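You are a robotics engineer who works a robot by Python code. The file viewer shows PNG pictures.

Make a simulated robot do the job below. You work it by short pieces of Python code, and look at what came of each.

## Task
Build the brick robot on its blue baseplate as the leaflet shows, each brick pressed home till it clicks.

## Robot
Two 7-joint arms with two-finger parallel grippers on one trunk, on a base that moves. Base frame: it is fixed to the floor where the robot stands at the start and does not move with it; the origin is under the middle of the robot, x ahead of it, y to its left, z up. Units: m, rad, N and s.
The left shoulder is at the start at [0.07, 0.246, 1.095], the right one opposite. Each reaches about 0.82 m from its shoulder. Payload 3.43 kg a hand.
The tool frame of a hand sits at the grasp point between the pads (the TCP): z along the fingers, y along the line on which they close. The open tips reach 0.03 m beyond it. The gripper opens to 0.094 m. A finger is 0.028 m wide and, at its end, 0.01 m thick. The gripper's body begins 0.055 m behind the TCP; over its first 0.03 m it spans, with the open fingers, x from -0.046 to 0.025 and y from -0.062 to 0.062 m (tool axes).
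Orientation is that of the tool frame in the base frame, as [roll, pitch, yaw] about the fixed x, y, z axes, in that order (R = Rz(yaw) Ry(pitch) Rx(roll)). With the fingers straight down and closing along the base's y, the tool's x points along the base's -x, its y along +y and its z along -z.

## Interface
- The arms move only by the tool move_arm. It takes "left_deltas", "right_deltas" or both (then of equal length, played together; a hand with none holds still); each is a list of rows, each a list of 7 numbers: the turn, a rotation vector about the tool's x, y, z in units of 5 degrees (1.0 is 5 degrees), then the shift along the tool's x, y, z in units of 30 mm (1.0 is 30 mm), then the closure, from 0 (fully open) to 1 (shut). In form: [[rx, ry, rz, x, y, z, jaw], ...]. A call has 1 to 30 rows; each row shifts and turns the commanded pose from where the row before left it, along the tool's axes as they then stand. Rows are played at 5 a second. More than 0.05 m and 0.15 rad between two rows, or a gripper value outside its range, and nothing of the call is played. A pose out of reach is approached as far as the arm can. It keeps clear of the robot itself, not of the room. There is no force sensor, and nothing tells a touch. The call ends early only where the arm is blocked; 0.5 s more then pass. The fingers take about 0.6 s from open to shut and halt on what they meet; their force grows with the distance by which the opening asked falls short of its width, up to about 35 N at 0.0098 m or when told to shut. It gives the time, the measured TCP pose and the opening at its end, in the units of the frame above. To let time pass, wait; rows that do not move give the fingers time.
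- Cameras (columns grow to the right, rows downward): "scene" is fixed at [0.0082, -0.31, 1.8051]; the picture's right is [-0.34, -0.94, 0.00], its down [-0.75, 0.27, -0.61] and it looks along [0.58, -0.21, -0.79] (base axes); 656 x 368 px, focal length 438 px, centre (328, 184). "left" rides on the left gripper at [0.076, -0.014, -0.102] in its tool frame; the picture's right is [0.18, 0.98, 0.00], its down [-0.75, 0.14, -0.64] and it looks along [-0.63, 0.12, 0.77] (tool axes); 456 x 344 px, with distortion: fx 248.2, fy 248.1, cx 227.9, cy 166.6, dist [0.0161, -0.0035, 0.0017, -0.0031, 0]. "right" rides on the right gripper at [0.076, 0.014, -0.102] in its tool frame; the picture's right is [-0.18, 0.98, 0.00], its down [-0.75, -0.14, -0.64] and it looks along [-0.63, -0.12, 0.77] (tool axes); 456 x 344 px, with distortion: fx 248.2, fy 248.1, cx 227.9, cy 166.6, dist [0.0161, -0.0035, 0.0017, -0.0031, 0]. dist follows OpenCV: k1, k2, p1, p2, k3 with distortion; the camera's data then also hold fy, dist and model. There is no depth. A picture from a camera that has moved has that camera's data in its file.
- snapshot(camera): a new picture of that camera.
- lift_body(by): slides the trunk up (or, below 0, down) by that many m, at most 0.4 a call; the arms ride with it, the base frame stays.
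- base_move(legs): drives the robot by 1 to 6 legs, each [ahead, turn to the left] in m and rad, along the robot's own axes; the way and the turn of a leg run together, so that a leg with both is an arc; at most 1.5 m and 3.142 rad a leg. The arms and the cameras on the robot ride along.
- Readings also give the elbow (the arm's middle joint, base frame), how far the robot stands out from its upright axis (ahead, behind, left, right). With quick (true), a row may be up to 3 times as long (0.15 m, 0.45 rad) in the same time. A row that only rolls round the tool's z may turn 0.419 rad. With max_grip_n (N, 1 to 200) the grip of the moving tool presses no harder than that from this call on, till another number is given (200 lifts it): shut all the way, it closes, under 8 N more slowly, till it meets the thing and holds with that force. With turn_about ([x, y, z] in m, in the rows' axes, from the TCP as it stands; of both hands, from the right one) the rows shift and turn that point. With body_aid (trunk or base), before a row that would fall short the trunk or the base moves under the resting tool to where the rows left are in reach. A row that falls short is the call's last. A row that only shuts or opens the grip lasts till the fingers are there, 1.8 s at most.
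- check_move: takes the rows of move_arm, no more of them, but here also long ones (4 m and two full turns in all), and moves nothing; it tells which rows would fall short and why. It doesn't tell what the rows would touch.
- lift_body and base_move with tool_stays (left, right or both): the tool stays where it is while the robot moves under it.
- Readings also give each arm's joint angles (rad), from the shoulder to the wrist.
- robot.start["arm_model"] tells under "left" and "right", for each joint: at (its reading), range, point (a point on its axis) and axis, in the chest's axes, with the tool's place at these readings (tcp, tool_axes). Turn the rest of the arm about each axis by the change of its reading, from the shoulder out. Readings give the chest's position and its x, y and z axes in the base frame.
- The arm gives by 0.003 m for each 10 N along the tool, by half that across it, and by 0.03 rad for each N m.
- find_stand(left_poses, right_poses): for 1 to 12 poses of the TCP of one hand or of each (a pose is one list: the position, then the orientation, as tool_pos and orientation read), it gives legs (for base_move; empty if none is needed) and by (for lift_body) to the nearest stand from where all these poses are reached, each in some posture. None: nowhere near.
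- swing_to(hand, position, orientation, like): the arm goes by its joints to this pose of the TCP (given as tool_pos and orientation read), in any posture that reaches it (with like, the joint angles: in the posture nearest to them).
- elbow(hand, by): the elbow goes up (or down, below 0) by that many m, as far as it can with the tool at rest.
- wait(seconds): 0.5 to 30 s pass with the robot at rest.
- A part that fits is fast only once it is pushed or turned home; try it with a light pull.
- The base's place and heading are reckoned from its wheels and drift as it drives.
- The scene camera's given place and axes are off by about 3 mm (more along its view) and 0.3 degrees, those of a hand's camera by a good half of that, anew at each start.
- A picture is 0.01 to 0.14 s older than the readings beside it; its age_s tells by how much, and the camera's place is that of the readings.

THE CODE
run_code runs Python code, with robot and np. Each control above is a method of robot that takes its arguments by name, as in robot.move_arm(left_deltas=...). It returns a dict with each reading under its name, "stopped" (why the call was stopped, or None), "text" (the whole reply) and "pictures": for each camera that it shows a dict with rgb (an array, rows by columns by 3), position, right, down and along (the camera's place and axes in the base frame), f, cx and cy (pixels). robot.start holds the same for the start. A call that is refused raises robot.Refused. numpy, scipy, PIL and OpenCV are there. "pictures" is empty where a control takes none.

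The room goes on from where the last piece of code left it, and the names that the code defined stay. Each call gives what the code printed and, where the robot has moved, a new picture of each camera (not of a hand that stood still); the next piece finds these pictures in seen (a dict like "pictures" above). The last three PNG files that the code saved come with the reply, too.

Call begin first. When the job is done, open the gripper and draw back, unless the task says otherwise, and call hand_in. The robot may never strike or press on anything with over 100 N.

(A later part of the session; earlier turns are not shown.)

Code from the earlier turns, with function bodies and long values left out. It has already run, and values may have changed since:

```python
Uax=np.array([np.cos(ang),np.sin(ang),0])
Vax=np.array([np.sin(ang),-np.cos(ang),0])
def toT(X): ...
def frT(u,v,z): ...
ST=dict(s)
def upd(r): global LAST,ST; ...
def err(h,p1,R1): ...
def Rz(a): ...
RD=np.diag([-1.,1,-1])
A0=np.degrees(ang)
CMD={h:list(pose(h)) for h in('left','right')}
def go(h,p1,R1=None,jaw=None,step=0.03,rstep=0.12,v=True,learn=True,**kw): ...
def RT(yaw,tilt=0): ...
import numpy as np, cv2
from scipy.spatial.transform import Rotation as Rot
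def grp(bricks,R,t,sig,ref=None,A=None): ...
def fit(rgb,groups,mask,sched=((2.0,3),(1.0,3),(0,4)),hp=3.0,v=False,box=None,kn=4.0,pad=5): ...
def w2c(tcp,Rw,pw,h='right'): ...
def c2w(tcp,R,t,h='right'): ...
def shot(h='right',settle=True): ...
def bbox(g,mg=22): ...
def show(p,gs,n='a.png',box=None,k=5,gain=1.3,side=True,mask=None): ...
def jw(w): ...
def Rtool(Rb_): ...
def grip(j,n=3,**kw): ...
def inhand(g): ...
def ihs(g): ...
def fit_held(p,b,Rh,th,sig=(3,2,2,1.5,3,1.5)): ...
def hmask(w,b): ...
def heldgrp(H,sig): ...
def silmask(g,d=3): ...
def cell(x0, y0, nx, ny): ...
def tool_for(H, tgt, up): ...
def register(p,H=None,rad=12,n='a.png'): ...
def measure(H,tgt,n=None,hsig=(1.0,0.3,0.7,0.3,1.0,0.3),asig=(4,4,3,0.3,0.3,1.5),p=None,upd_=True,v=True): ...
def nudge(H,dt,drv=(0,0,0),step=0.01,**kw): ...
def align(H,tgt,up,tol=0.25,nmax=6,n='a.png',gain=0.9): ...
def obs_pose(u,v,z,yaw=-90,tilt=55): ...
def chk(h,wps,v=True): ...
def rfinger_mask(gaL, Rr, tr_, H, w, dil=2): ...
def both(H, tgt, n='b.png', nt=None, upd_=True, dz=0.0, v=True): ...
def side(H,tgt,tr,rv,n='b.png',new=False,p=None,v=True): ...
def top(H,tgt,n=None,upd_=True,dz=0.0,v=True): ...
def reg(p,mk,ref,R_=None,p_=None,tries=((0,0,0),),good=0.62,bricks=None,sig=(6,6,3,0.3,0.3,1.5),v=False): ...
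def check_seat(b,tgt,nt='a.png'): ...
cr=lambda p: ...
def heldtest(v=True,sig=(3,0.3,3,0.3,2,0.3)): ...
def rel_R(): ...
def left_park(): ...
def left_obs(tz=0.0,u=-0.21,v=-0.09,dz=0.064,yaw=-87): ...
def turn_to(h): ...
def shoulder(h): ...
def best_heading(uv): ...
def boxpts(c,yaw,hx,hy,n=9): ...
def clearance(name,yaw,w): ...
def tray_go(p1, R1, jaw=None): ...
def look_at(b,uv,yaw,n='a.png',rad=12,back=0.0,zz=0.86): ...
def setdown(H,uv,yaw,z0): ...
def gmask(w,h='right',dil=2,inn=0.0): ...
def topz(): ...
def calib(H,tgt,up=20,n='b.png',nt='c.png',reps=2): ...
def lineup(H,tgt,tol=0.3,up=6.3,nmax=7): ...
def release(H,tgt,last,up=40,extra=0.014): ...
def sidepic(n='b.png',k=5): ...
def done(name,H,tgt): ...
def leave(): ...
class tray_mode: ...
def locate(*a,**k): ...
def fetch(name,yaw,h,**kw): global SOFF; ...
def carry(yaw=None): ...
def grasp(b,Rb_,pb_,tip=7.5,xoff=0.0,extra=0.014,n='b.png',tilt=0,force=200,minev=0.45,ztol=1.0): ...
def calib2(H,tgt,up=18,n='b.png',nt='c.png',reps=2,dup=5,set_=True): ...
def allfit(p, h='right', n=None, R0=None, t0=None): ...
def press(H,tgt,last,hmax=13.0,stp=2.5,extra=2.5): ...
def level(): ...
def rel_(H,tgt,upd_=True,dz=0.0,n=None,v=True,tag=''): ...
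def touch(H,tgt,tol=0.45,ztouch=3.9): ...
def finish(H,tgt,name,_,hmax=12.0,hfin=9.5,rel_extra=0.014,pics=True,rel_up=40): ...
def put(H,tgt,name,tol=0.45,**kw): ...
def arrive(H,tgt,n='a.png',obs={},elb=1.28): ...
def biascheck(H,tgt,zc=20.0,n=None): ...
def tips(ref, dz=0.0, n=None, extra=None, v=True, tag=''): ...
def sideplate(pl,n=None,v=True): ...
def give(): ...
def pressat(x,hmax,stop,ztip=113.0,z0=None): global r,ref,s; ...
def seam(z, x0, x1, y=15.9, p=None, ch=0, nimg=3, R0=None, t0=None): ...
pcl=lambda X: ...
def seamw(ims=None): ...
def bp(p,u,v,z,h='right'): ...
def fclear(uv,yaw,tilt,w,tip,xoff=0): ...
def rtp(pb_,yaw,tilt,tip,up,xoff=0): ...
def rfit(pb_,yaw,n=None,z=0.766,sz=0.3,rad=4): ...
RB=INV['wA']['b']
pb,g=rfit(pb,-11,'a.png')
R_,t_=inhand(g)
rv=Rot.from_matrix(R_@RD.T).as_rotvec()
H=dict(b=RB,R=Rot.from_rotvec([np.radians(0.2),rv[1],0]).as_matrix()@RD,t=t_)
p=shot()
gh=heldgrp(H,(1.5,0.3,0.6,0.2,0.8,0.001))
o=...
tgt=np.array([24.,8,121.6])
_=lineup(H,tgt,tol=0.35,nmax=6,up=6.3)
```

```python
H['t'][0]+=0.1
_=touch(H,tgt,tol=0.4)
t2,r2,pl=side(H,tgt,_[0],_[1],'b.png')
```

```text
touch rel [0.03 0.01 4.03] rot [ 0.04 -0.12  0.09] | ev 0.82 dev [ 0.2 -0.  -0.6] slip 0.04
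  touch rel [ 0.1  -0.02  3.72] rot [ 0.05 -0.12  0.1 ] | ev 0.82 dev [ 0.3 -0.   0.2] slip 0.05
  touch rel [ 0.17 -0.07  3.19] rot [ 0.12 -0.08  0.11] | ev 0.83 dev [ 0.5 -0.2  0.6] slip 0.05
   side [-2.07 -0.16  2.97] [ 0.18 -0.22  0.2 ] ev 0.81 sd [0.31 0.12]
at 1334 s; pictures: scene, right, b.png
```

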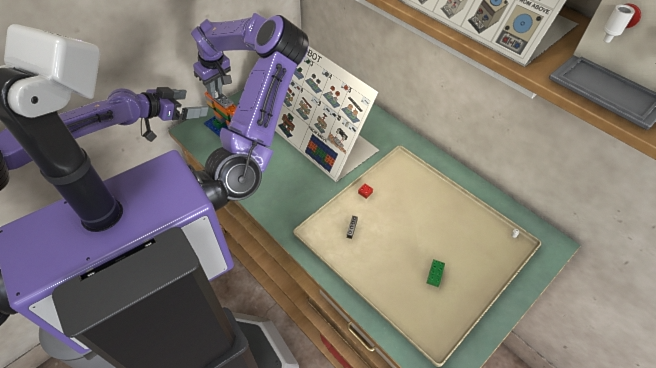

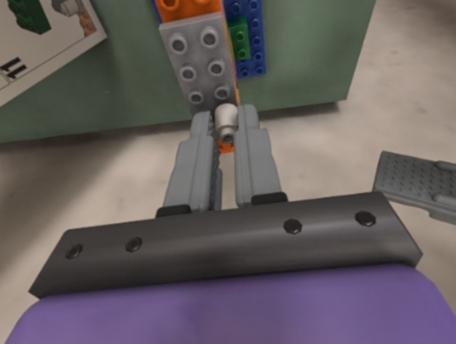

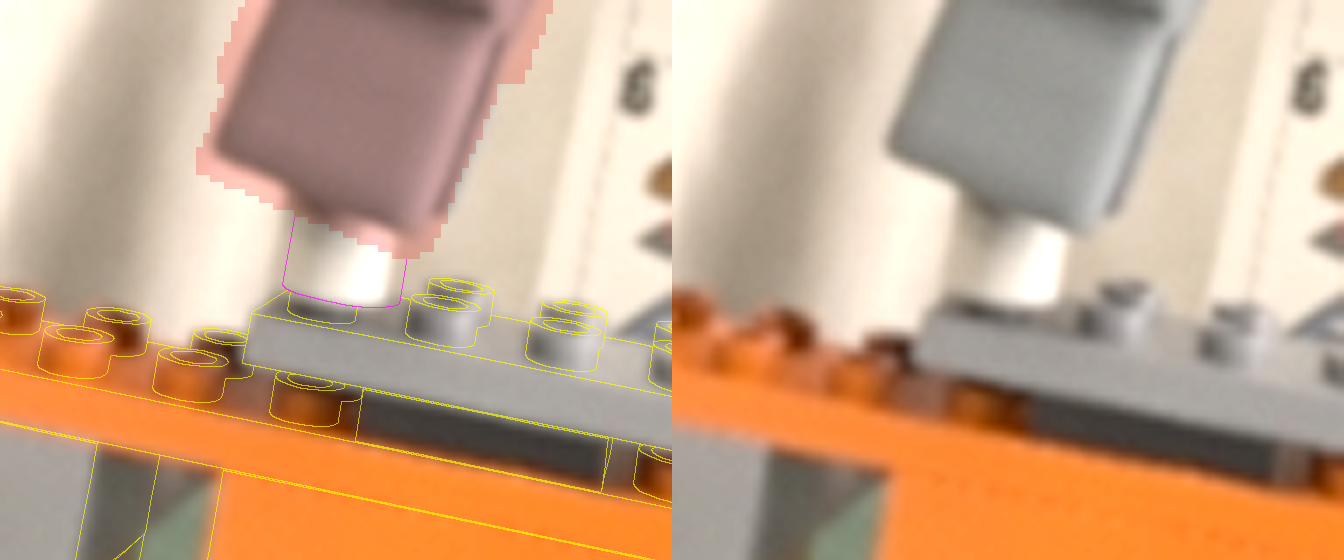

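```python
_=press(H,tgt,_,hmax=5.5,stp=1.5,extra=1.8)
if _[3]:
    side(H,tgt,_[0],_[1],None)
    release(H,tgt,_,extra=0.012,up=35);check_seat(H['b'],tgt,'a.png');sidepic(k=4);done('wA',H,tgt)
```

```text
press rel [ 0.19 -0.08  1.42] rot [ 0.14 -0.05  0.12] | ev 0.84 dev [ 0.5 -0.2  0.3] slip 0.06
  press rel [ 0.11 -0.06  0.42] rot [ 0.07 -0.15  0.04] | ev 0.83 dev [ 0.4 -0.1  0.8] slip 0.07
  press rel [ 0.14 -0.05  0.35] rot [-0.03 -0.26  0.01] | ev 0.83 dev [ 0.3 -0.   2.5] slip 0.06
   side [-0.77 -0.12  0.29] [ 0.03 -0.32 -0.03] ev 0.81 sd [0.33 0.23]
seat: rel [0.1  0.07 0.26] -> z if x=0: 0.39 rot [-0.07  0.03 -1.53] ev 0.84
at 1340 s; pictures: scene, right, a.png, b.png
```

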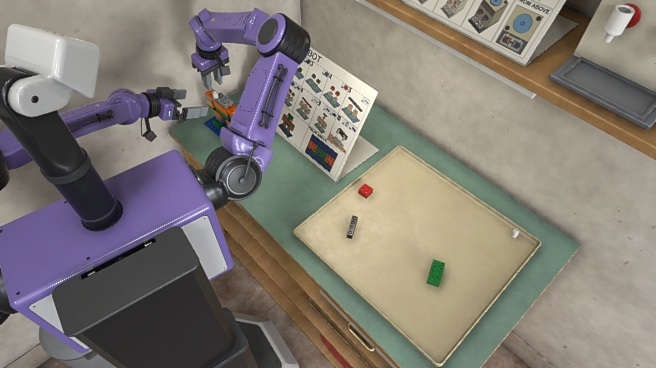

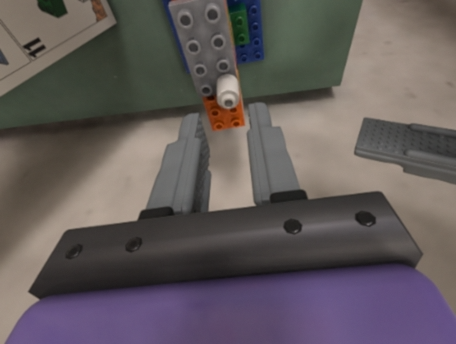

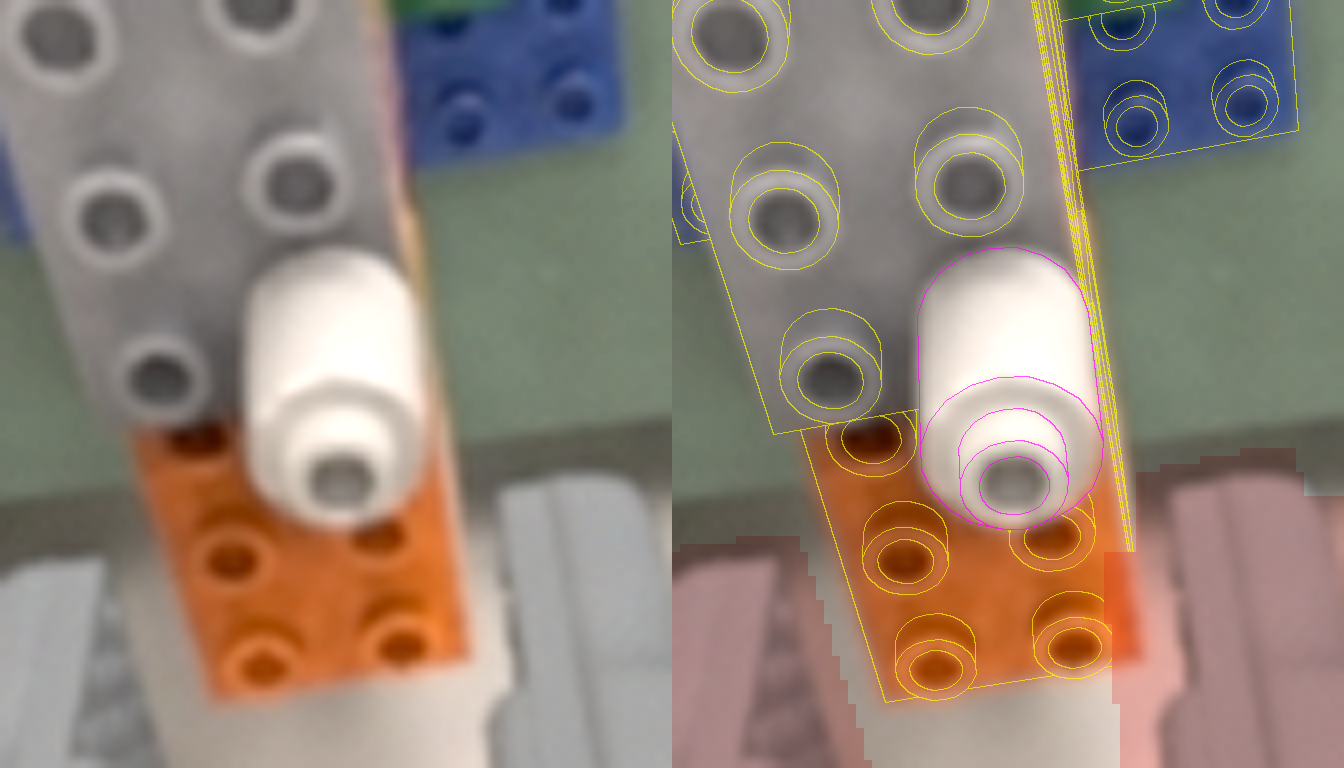

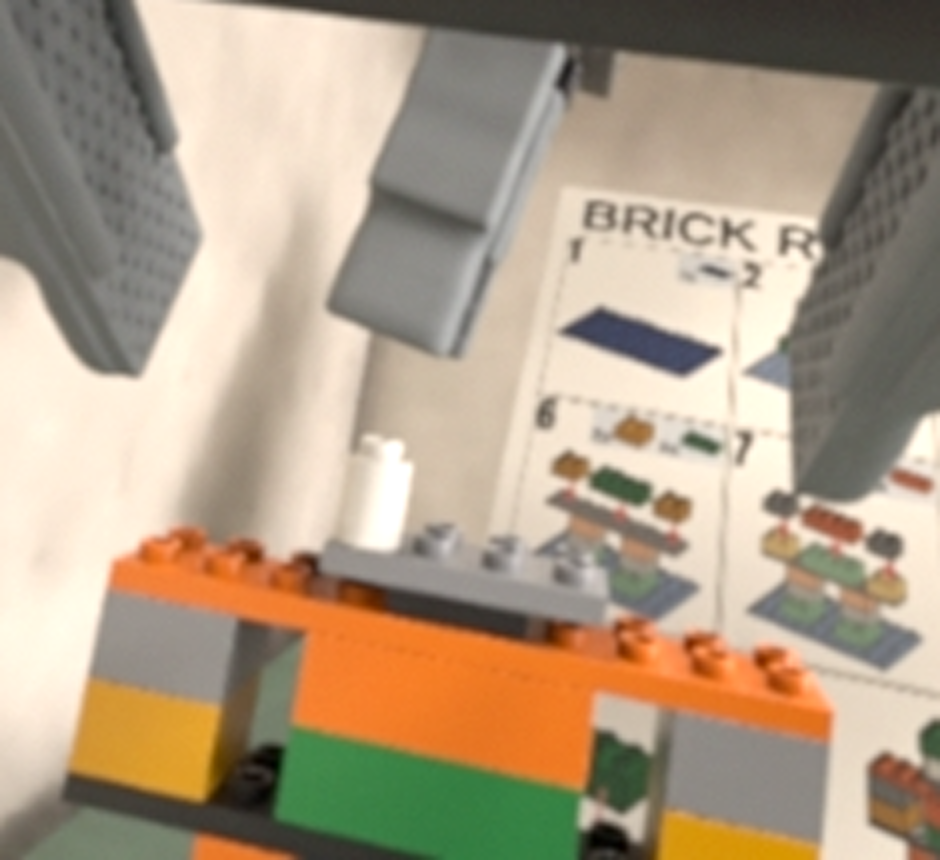

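```python
leave();turn_to(-48)
print(ST['stands out'],[ (h,round(np.linalg.norm(np.array([-1.05,0.455])-shoulder(h)),3)) for h in (-30,-40,-48,-60)])
pb=frT(-1.05,0.455,0.766)
for yaw in (90,75):
  for tilt in (0,-8,-14,-20):
    print(yaw,tilt,chk('right',[(frT(-1.0,0.38,0.93),RT(yaw,tilt)),rtp(pb,yaw,tilt,9,50),rtp(pb,yaw,tilt,9,0)],v=False))
```

```text
left T [-0.205 -0.246  1.   ] err [-0.9 -0.8  2.9] [ 0.15 -0.27  0.02] elbow [-0.28 -0.73  1.16] q [ 1.92  0.83  1.22  2.19 -1.16 -0.37 -0.12]
base [-0.621 -0.342] hd -48.7
[0.486, 0.272, 0.511, 0.606] [(-30, np.float64(0.661)), (-40, np.float64(0.651)), (-48, np.float64(0.651)), (-60, np.float64(0.663))]
90 0 False
90 -8 False
90 -14 True
90 -20 True
75 0 False
75 -8 True
75 -14 True
75 -20 True
at 1349 s; pictures: scene, right, left
```

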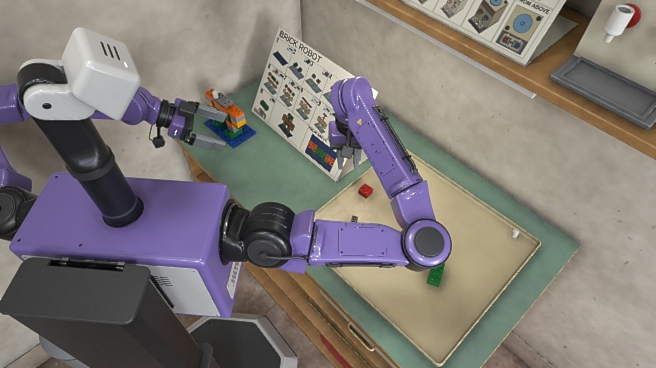

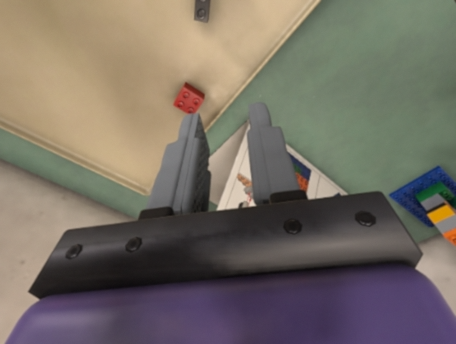

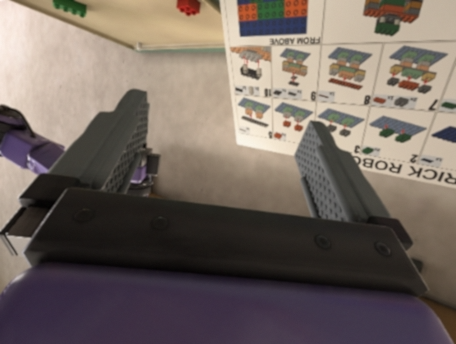

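```python
sc=seen['scene']
def sbp(u,v,z):
    d=np.array(sc['along'])+np.array(sc['right'])*(u-sc['cx'])/sc['f']+np.array(sc['down'])*(v-sc['cy'])/sc['f'];o_=np.array(sc['position']);return toT(o_+d*(z-o_[2])/d[2]).round(3)
print('bench back',sbp(578,244,0.76),sbp(500,190,0.76),'round',sbp(516,233,0.778),'rim',sbp(530,232,0.776),sbp(541,243,0.776))
wall=min(sbp(578,244,0.76)[1],sbp(500,190,0.76)[1]);assert wall>0.55
w0=(frT(-0.85,0.22,0.97),RT(60));w1=(frT(-1.0,0.38,0.90),RT(85,-16));w2=rtp(pb,85,-16,9,45)
assert chk('right',[w0,w1,w2])
go('right',*w0,jaw=jw(0.03),v=False);go('right',*w1,v=False);go('right',*w2,step=0.02)
pb,g=rfit(pb,85,'a.png',rad=12)
```

```text
bench back [-1.187  0.553  0.76 ] [-0.937  0.562  0.76 ] round [-1.051  0.45   0.778] rim [-1.076  0.481  0.776] [-1.115  0.471  0.776]
12 every row is in reach
right T [-1.049  0.447  0.849] err [-1.5 -0.3 -0.9] [ 0.08 -0.01 -0.07] elbow [-0.97  0.07  1.07] q [ 2.3   1.67  0.73  0.78  1.24  1.38 -0.45]
round at [-1.0464  0.4573  0.766 ] in tool [-12.84  -4.12  82.29] [  0.03 -16.02  -0.01] ev 0.79
at 1357 s; pictures: scene, right, a.png
```

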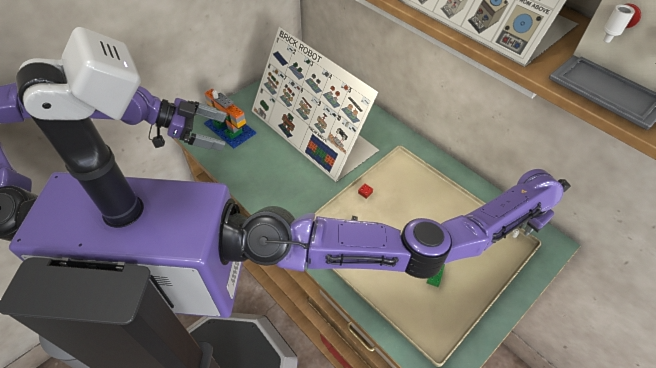

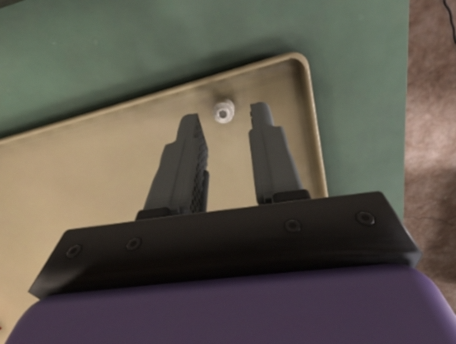

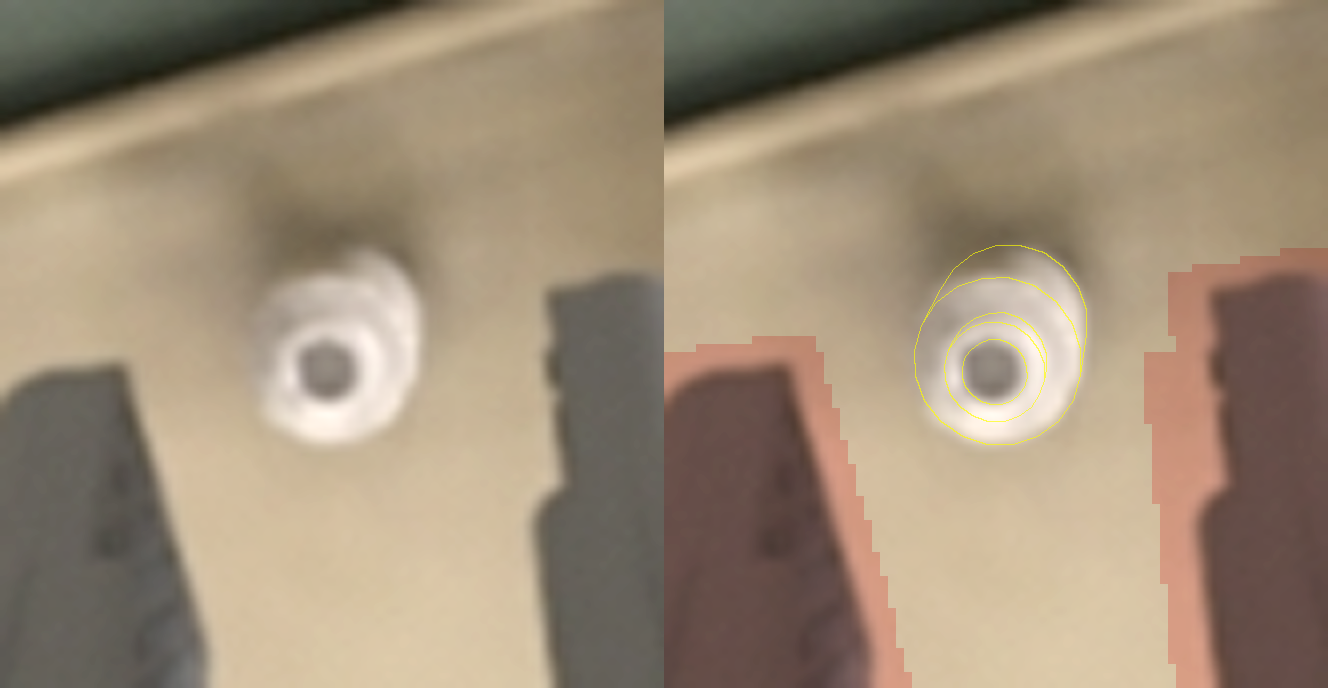

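```python
p=shot();print('rim top',bp(p,215,77,0.776),bp(p,190,85,0.776))
go('right',*rtp(pb,85,-16,9.5,19),jaw=jw(0.026),step=0.01,learn=False,v=False);pb,g=rfit(pb,85)
go('right',*rtp(pb,85,-16,9.5,16),learn=False,v=False);pb,g=rfit(pb,85)
assert abs(ihs(g)[0][1])<2.5
go('right',*rtp(pb,85,-16,9.5,0),step=0.005,learn=False,v=False);pb,g=rfit(pb,85,'a.png')
if abs(ihs(g)[0][1]-0.3)>0.9 or abs(ihs(g)[0][2]-39.1)>1.0:
    go('right',*rtp(pb,85,-16,9.5,0),step=0.005,learn=False,v=False);pb,g=rfit(pb,85,'a.png')
assert abs(ihs(g)[0][1]-0.3)<1.5
R_,t_=inhand(g);rv=Rot.from_matrix(R_@RD.T).as_rotvec();t_[1]=0.3
H=dict(b=RB,R=Rot.from_rotvec([np.radians(0.2),rv[1],0]).as_matrix()@RD,t=t_)
grip(jw(0.019),2);grip(1,5,max_grip_n=18);print(ST['right_grip_width'])
go('right',CMD['right'][0]+[0,0,0.035],learn=False,v=False,step=0.012)
p=shot();gh=heldgrp(H,(1.5,0.3,0.6,0.2,0.8,0.001))
with tray_mode(): o=fit(p['rgb'],[gh],hmask(0,RB),sched=((1.5,3),(0,6)),pad=4)
print('held',*ihs(gh),'ev',round(o['ev'],2),'w',p['w']);show(p,[gh],'b.png',mask=hmask(0,RB),box=bbox(gh,20))
```

```text
rim top [-1.0466  0.4827  0.776 ] [-1.0267  0.4821  0.776 ]
round at [-1.0462  0.4575  0.7659] in tool [-7.71 -0.23 57.45] [ -0.05 -16.08  -0.01] ev 0.44
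round at [-1.0474  0.4576  0.7659] in tool [-6.85  1.15 54.59] [ -0.06 -16.09  -0.01] ev 0.46
round at [-1.0469  0.4569  0.7659] in tool [-3.27 -0.42 38.96] [  0.02 -16.     0.  ] ev 0.57
0.0146
held [-2.14  0.23 39.84] [  0.17 -16.04  -0.  ] ev 0.92 w 0.0146
at 1366 s; pictures: scene, right, a.png, b.png
```

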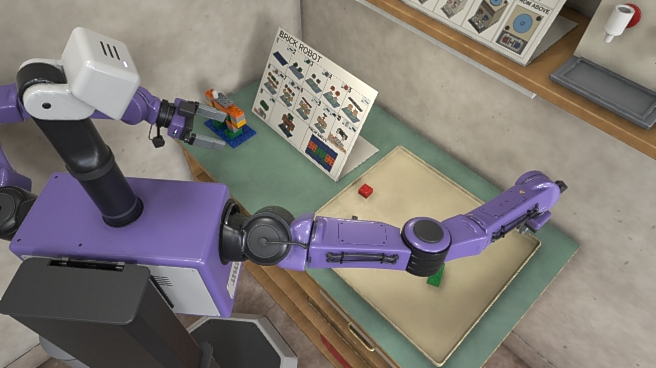

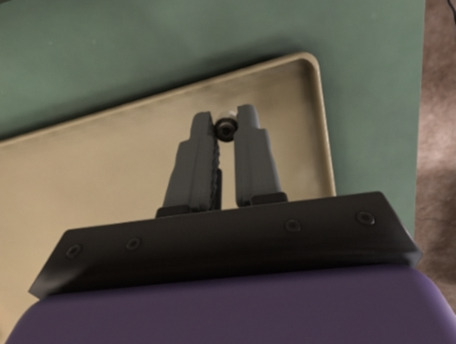

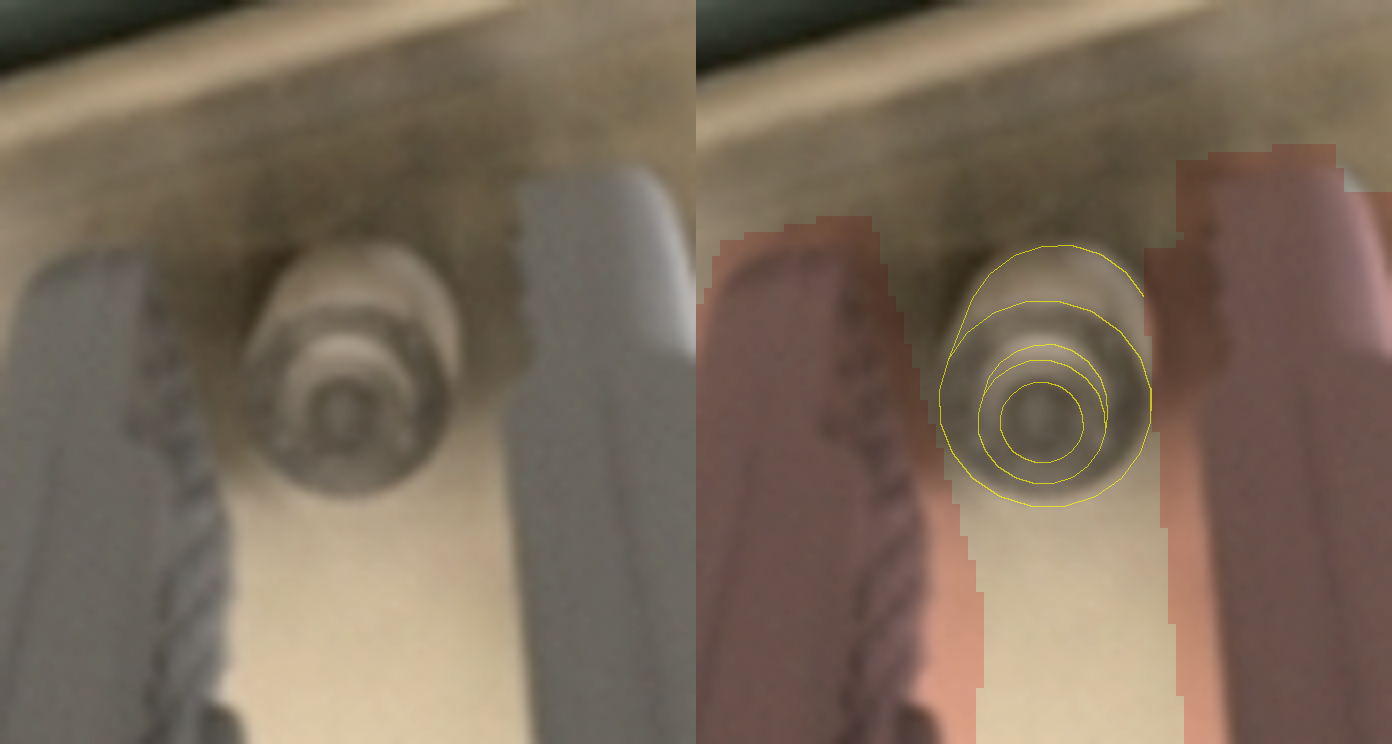

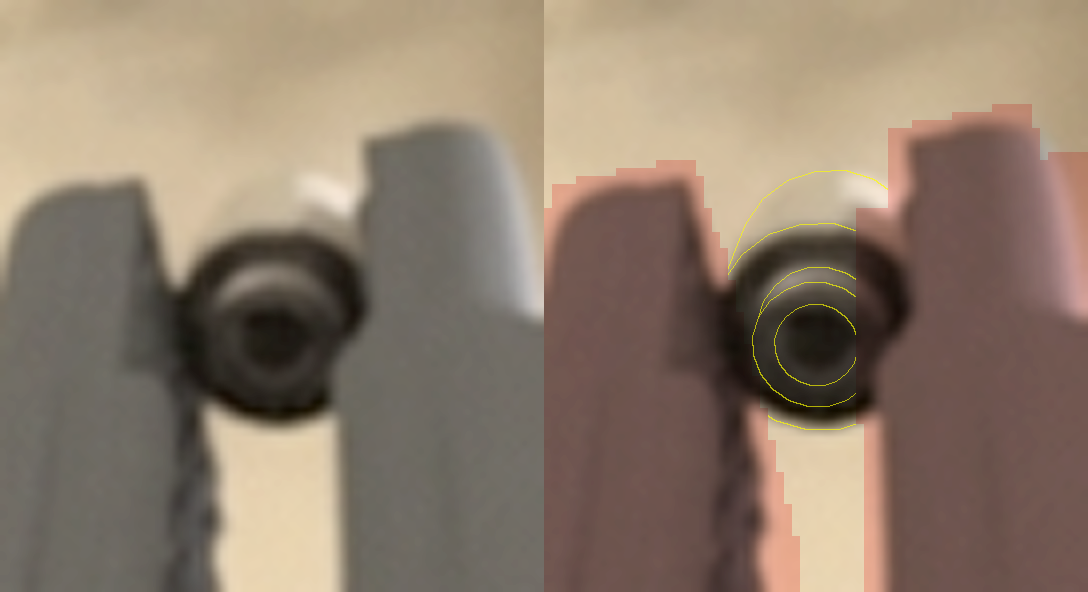

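```python
H['t']=np.array([-2.4,0.3,39.6])
go('right',CMD['right'][0]+[0,0,0.025]-0.03*Vax,learn=False,v=False)
uv=np.array([-0.86,0.33]);Rb_=Rz(A0+70);Rt=Rb_@H['R'].T;p1=frT(*uv,0.766)-Rt@H['t']/1000
assert chk('right',[(p1+[0,0,0.06],Rt),(p1,Rt)])
go('right',p1+[0,0,0.06],Rt,v=False);go('right',p1+[0,0,0.02],Rt);go('right',p1+[0,0,0.004],Rt,learn=False,v=False,step=0.008);print(err('right',*CMD['right']))
go('right',p1+[0,0,-0.0012],Rt,learn=False,v=False,step=0.003);upd(robot.wait(seconds=0.5));print(err('right',*CMD['right']))
grip(jw(0.02),3);grip(jw(0.03),2);go('right',p1+[0,0,0.035],Rt,learn=False,v=False,step=0.012)
pb=frT(*uv,0.766);go('right',*rtp(pb,70,0,9,35),v=False);pb,g=rfit(pb,70,'a.png',rad=6)
```

```text
4 every row is in reach
right T [-0.857  0.322  0.825] err [ 0.1  0.7 -1. ] [-0.14 -0.12  0.02] elbow [-1.01 -0.01  1.01] q [2.18 2.06 0.93 1.88 0.52 1.71 0.48]
(array([ 0.3652, -1.6296,  0.0742]), array([-0.1448, -0.1222,  0.0225]))
(array([ 0.3652,  1.0704, -0.0258]), array([-0.0923, -0.0626,  0.0066]))
round at [-0.867   0.3335  0.766 ] in tool [ 5.76  5.42 74.01] [ 0.01  0.   -0.01] ev 0.25
at 1377 s; pictures: scene, right, a.png
```

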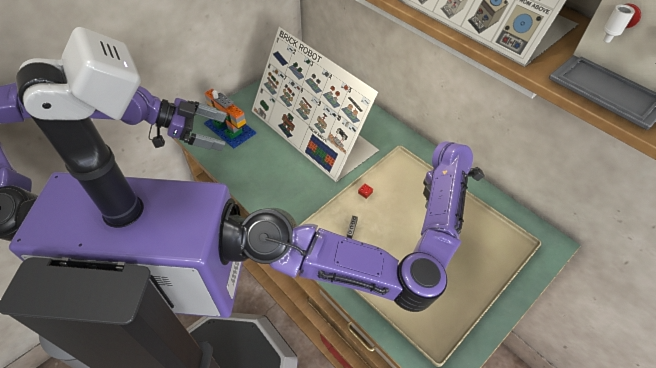

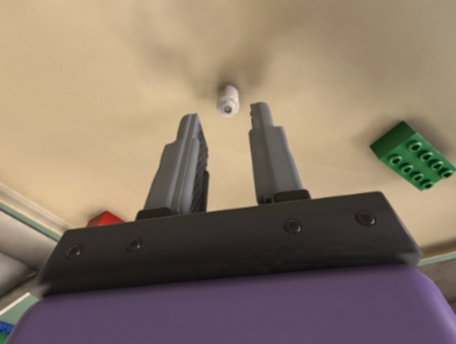

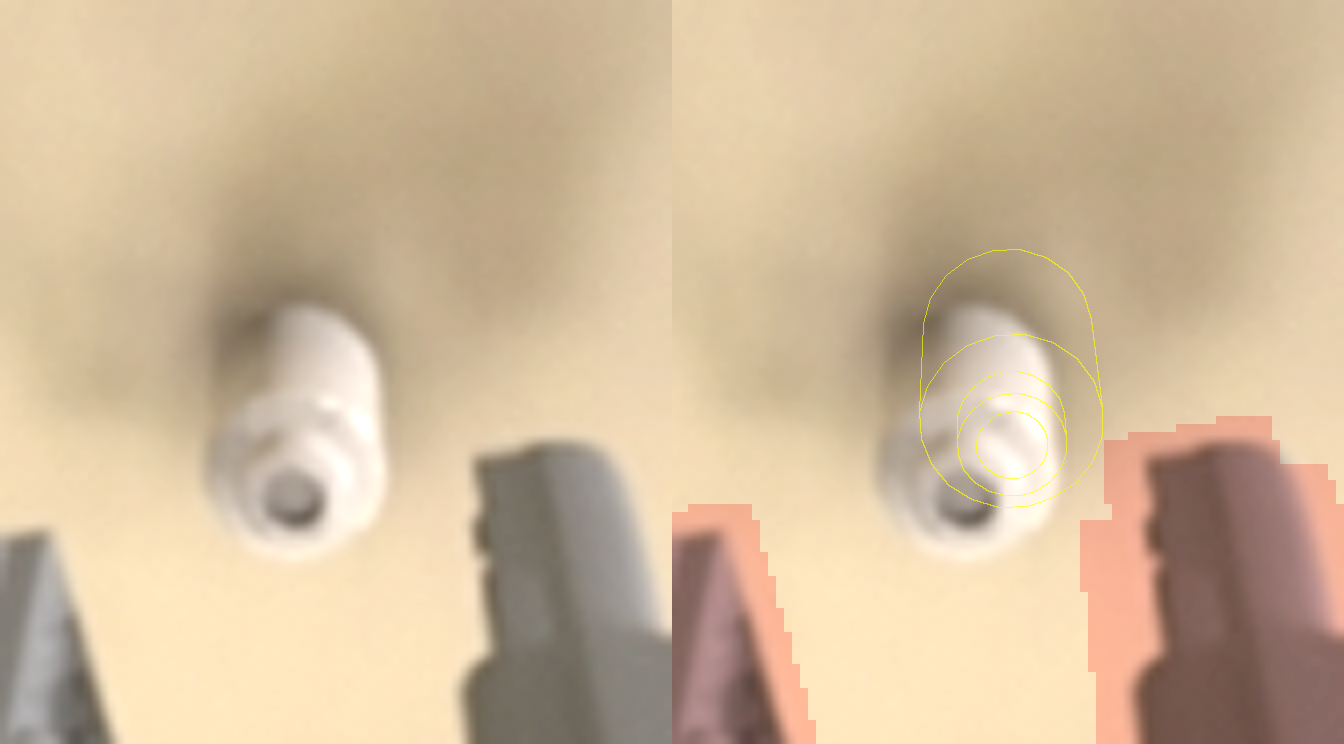

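```python
p=shot();q=bp(p,228.7,108,0.766+0.0235);print(q);pb=frT(q[0],q[1],0.766)
def rfit2(pb_,yaw,n=None,z=0.766):
    p=shot();g=grp([RB],*w2c(p['cmd'],Rz(A0+yaw),np.r_[pb_[:2],z]),(1.5,1.5,0.3,0.1,0.1,0.001))
    with tray_mode(): o=fit(p['rgb'],[g],gmask(p['w'],dil=1),sched=((1.2,3),(0,5)),pad=3)
    R_,p_=c2w(p['cmd'],g['R'],g['t']);print('round at',toT(p_).round(4),'in tool',*ihs(g),'ev',round(o['ev'],2))
    if n: show(p,[g],n,box=bbox(g,30))
    return p_,g
pb,g=rfit2(pb,70,'b.png')
assert np.linalg.norm(toT(pb)[:2]-[-0.86,0.33])<0.003
go('right',*rtp(pb,70,0,9,17),jaw=jw(0.028),step=0.01,learn=False,v=False);pb,g=rfit2(pb,70)
assert abs(ihs(g)[0][1])<3
go('right',*rtp(pb,70,0,9,0),step=0.006,learn=False,v=False);pb,g=rfit2(pb,70,'a.png')
```

```text
[-0.8624  0.3314  0.7895]
round at [-0.861   0.3311  0.766 ] in tool [ 1.39  0.63 74.  ] [-0.02  0.   -0.01] ev 0.5
round at [-0.8613  0.3315  0.7659] in tool [ 0.46  0.15 56.1 ] [-0.  0. -0.] ev 0.43
round at [-0.861   0.3306  0.7659] in tool [-0.95 -0.05 38.99] [-0.    0.02  0.  ] ev 0.47
at 1381 s; pictures: scene, right, b.png, a.png
```

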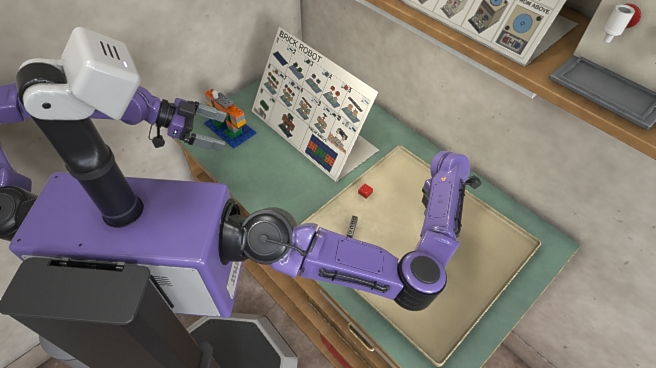

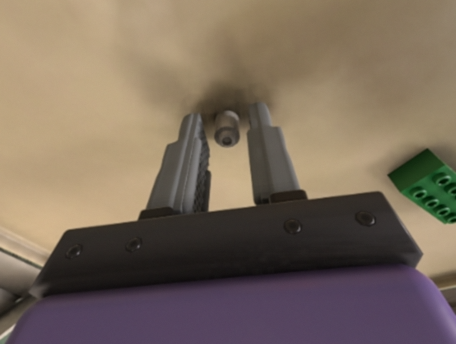

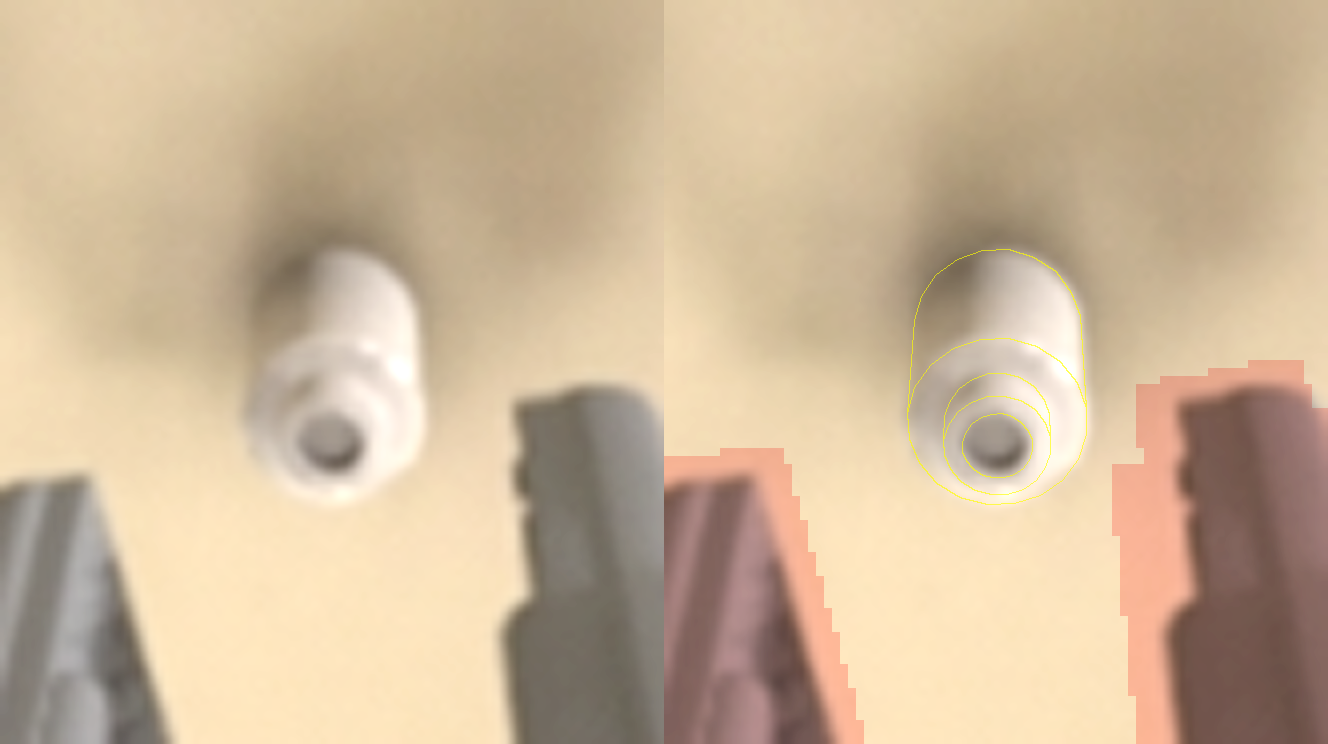

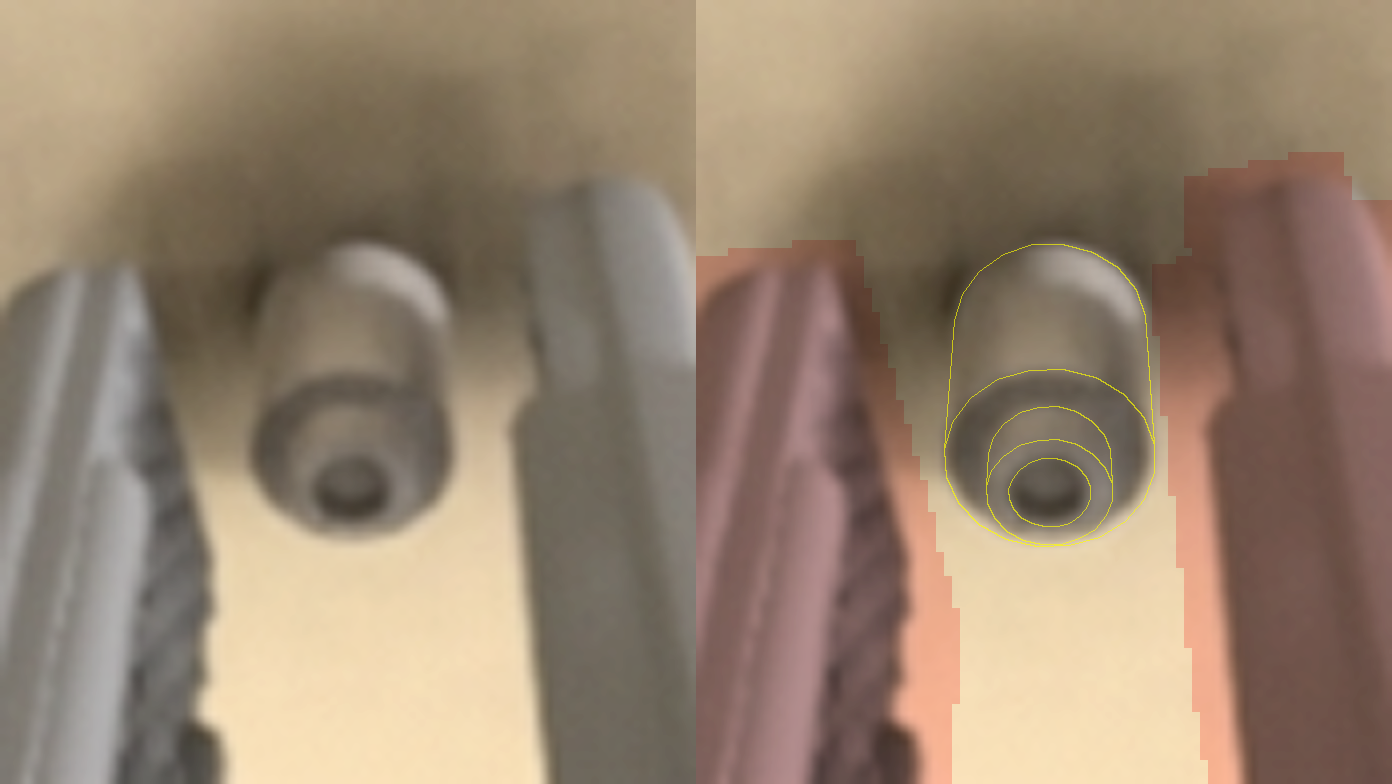

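```python
R_,t_=inhand(g);t_[1]=0.35
H=dict(b=RB,R=Rot.from_rotvec([np.radians(0.18),0,0]).as_matrix()@RD,t=t_+[0.2,0,0.8])
grip(jw(0.019),2);grip(1,5,max_grip_n=18);print(ST['right_grip_width'])
go('right',CMD['right'][0]+[0,0,0.05],learn=False,v=False,step=0.015)
p=shot();gh=heldgrp(H,(1.5,0.3,0.6,0.2,0.5,0.001))
with tray_mode(): o=fit(p['rgb'],[gh],hmask(0,RB),sched=((1.5,3),(0,6)),pad=4)
print('held',*ihs(gh),'ev',round(o['ev'],2),'w',p['w']);assert p['w']>0.012
H['t']=inhand(gh)[1];H['good']=0.78
tgt=np.array([-24.,8,121.6])
arrive(H,tgt,n=None,obs=dict(dz=0.045,u=-0.255),elb=1.33)
go('right',*tool_for(H,tgt,35),v=False)
calib(H,tgt)
```

```text
0.0148
held [-2.12  0.35 40.18] [ 0.08 -0.42 -0.  ] ev 0.85 w 0.0148
right T [-0.669  0.179  1.   ] err [-0.4  0.1 -3.4] [0.33 0.21 0.19] elbow [-0.97  0.08  1.08] q [2.7  1.69 0.79 2.22 0.74 2.46 2.63]
base [-0.619 -0.342] hd -9.4
right T [-0.223  0.13   1.003] err [0.5 0.1 0.1] [-0.12  0.03  0.05] elbow [-0.53  0.09  1.32] q [ 2.9   0.6  -0.06  1.78  2.14  1.33  2.65]
reg shift [ 0.1 -2.5  1.6] T [-0.169  0.138  0.768] yaw 2.0 ev 0.86
left T [-0.227  0.023  0.95 ] err [-0.9 -1.1 -0.1] [0.08 0.12 0.06] elbow [-0.27 -0.44  1.2 ] q [ 2.01 -0.25  1.02  1.4  -1.21 -0.02  0.26]
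 rel [-0.03  0.49 20.63] rot [ 0.08 -0.18 -0.02] | ev 0.87 dev [-0.   0.4  0.6] slip 0
calib: inhand [-2.16  0.36 40.  ] [0.19 0.14 0.  ] ev 0.88 | top [ 0.01  0.49 20.81] [ 0.06 -0.04 -0.02] side [-2.74  0.43 21.67] -0.09 ev 0.83 lam -1.85 res [-1.61 -0.99]
 rel [ 1.42  0.04 13.64] rot [ 0.07 -0.17  0.01] | ev 0.87 dev [0.3 0.2 0.7] slip 0
calib: inhand [-2.16  0.37 40.04] [0.2  0.24 0.  ] ev 0.88 | top [ 1.45  0.05 13.77] [0.05 0.07 0.01] side [-1.48  0.1  14.94] 0.08 ev 0.83 lam -2.15 res [-1.6  -0.99]
in-hand [-1.18  0.55 38.42]
at 1404 s; pictures: scene, right, left, b.png, c.png
```

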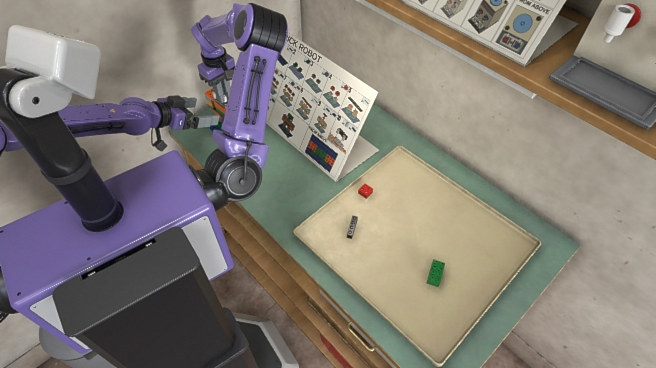

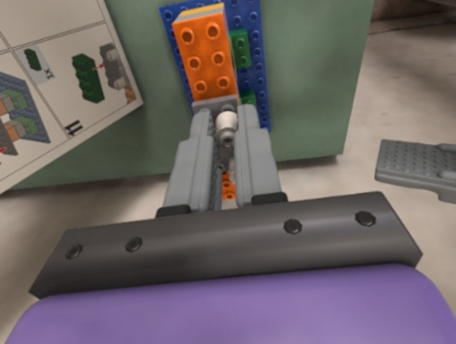

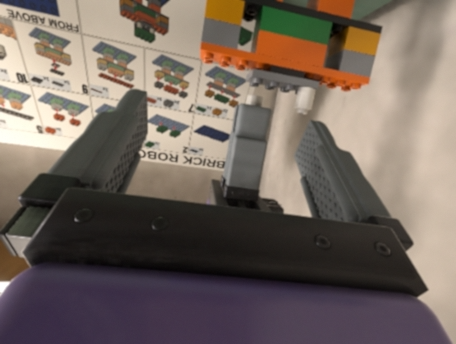

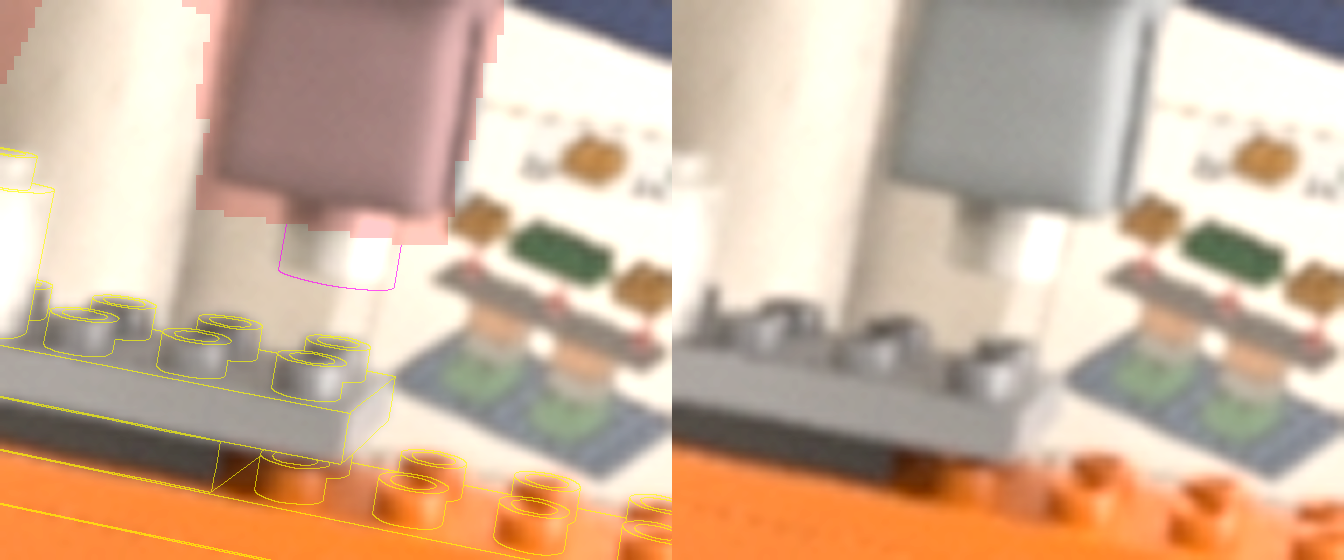

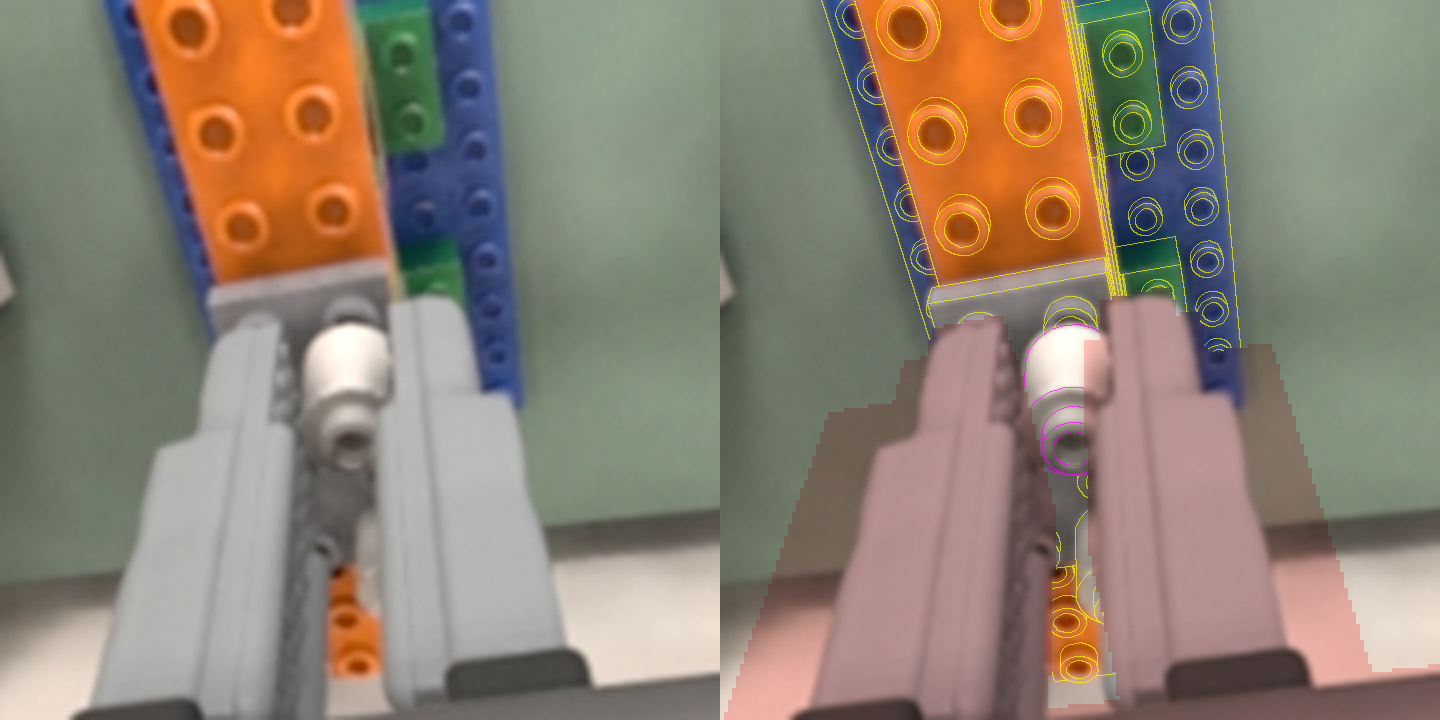

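```python
H['t']=np.array([-1.45,0.48,39.0]);H['good']=0.77
_=lineup(H,tgt,tol=0.45,nmax=5,up=6.3)
_=touch(H,tgt,tol=0.4)
t2,r2,pl=side(H,tgt,_[0],_[1],'b.png')
```

```text
al rel [0.11 0.63 7.76] rot [ 0.06  0.03 -0.05] | ev 0.87 dev [0.1 0.6 1. ] slip -0.07
  al rel [-0.95  0.41  6.41] rot [ 0.06 -0.    0.01] | ev 0.87 dev [-1.   0.3 -0.3] slip 0.03
  al rel [-0.16 -0.48  6.28] rot [0.04 0.02 0.02] | ev 0.88 dev [ 0.1 -0.6 -0. ] slip 0.01
  al rel [-0.16 -0.49  6.28] rot [0.05 0.02 0.02] | ev 0.88 dev [-0.1 -0.4 -0. ] slip 0.02
  al rel [ 0.66 -0.04  5.88] rot [ 0.06  0.01 -0.01] | ev 0.87 dev [ 0.7  0.1 -0.4] slip -0.03
  touch rel [0.07 0.44 4.7 ] rot [ 0.08  0.02 -0.01] | ev 0.87 dev [-0.2  0.5  0.1] slip 0.02
  touch rel [0.14 0.17 4.4 ] rot [ 0.06  0.   -0.04] | ev 0.87 dev [-0.1  0.4  0.2] slip 0.01
  touch rel [0.32 0.11 3.15] rot [ 0.05 -0.02 -0.1 ] | ev 0.87 dev [0.1 0.4 0.3] slip 0.02
   side [0.6  0.27 3.22] [ 0.04 -0.1  -0.16] ev 0.84 sd [0.24 0.16]
at 1414 s; pictures: scene, right, b.png
```

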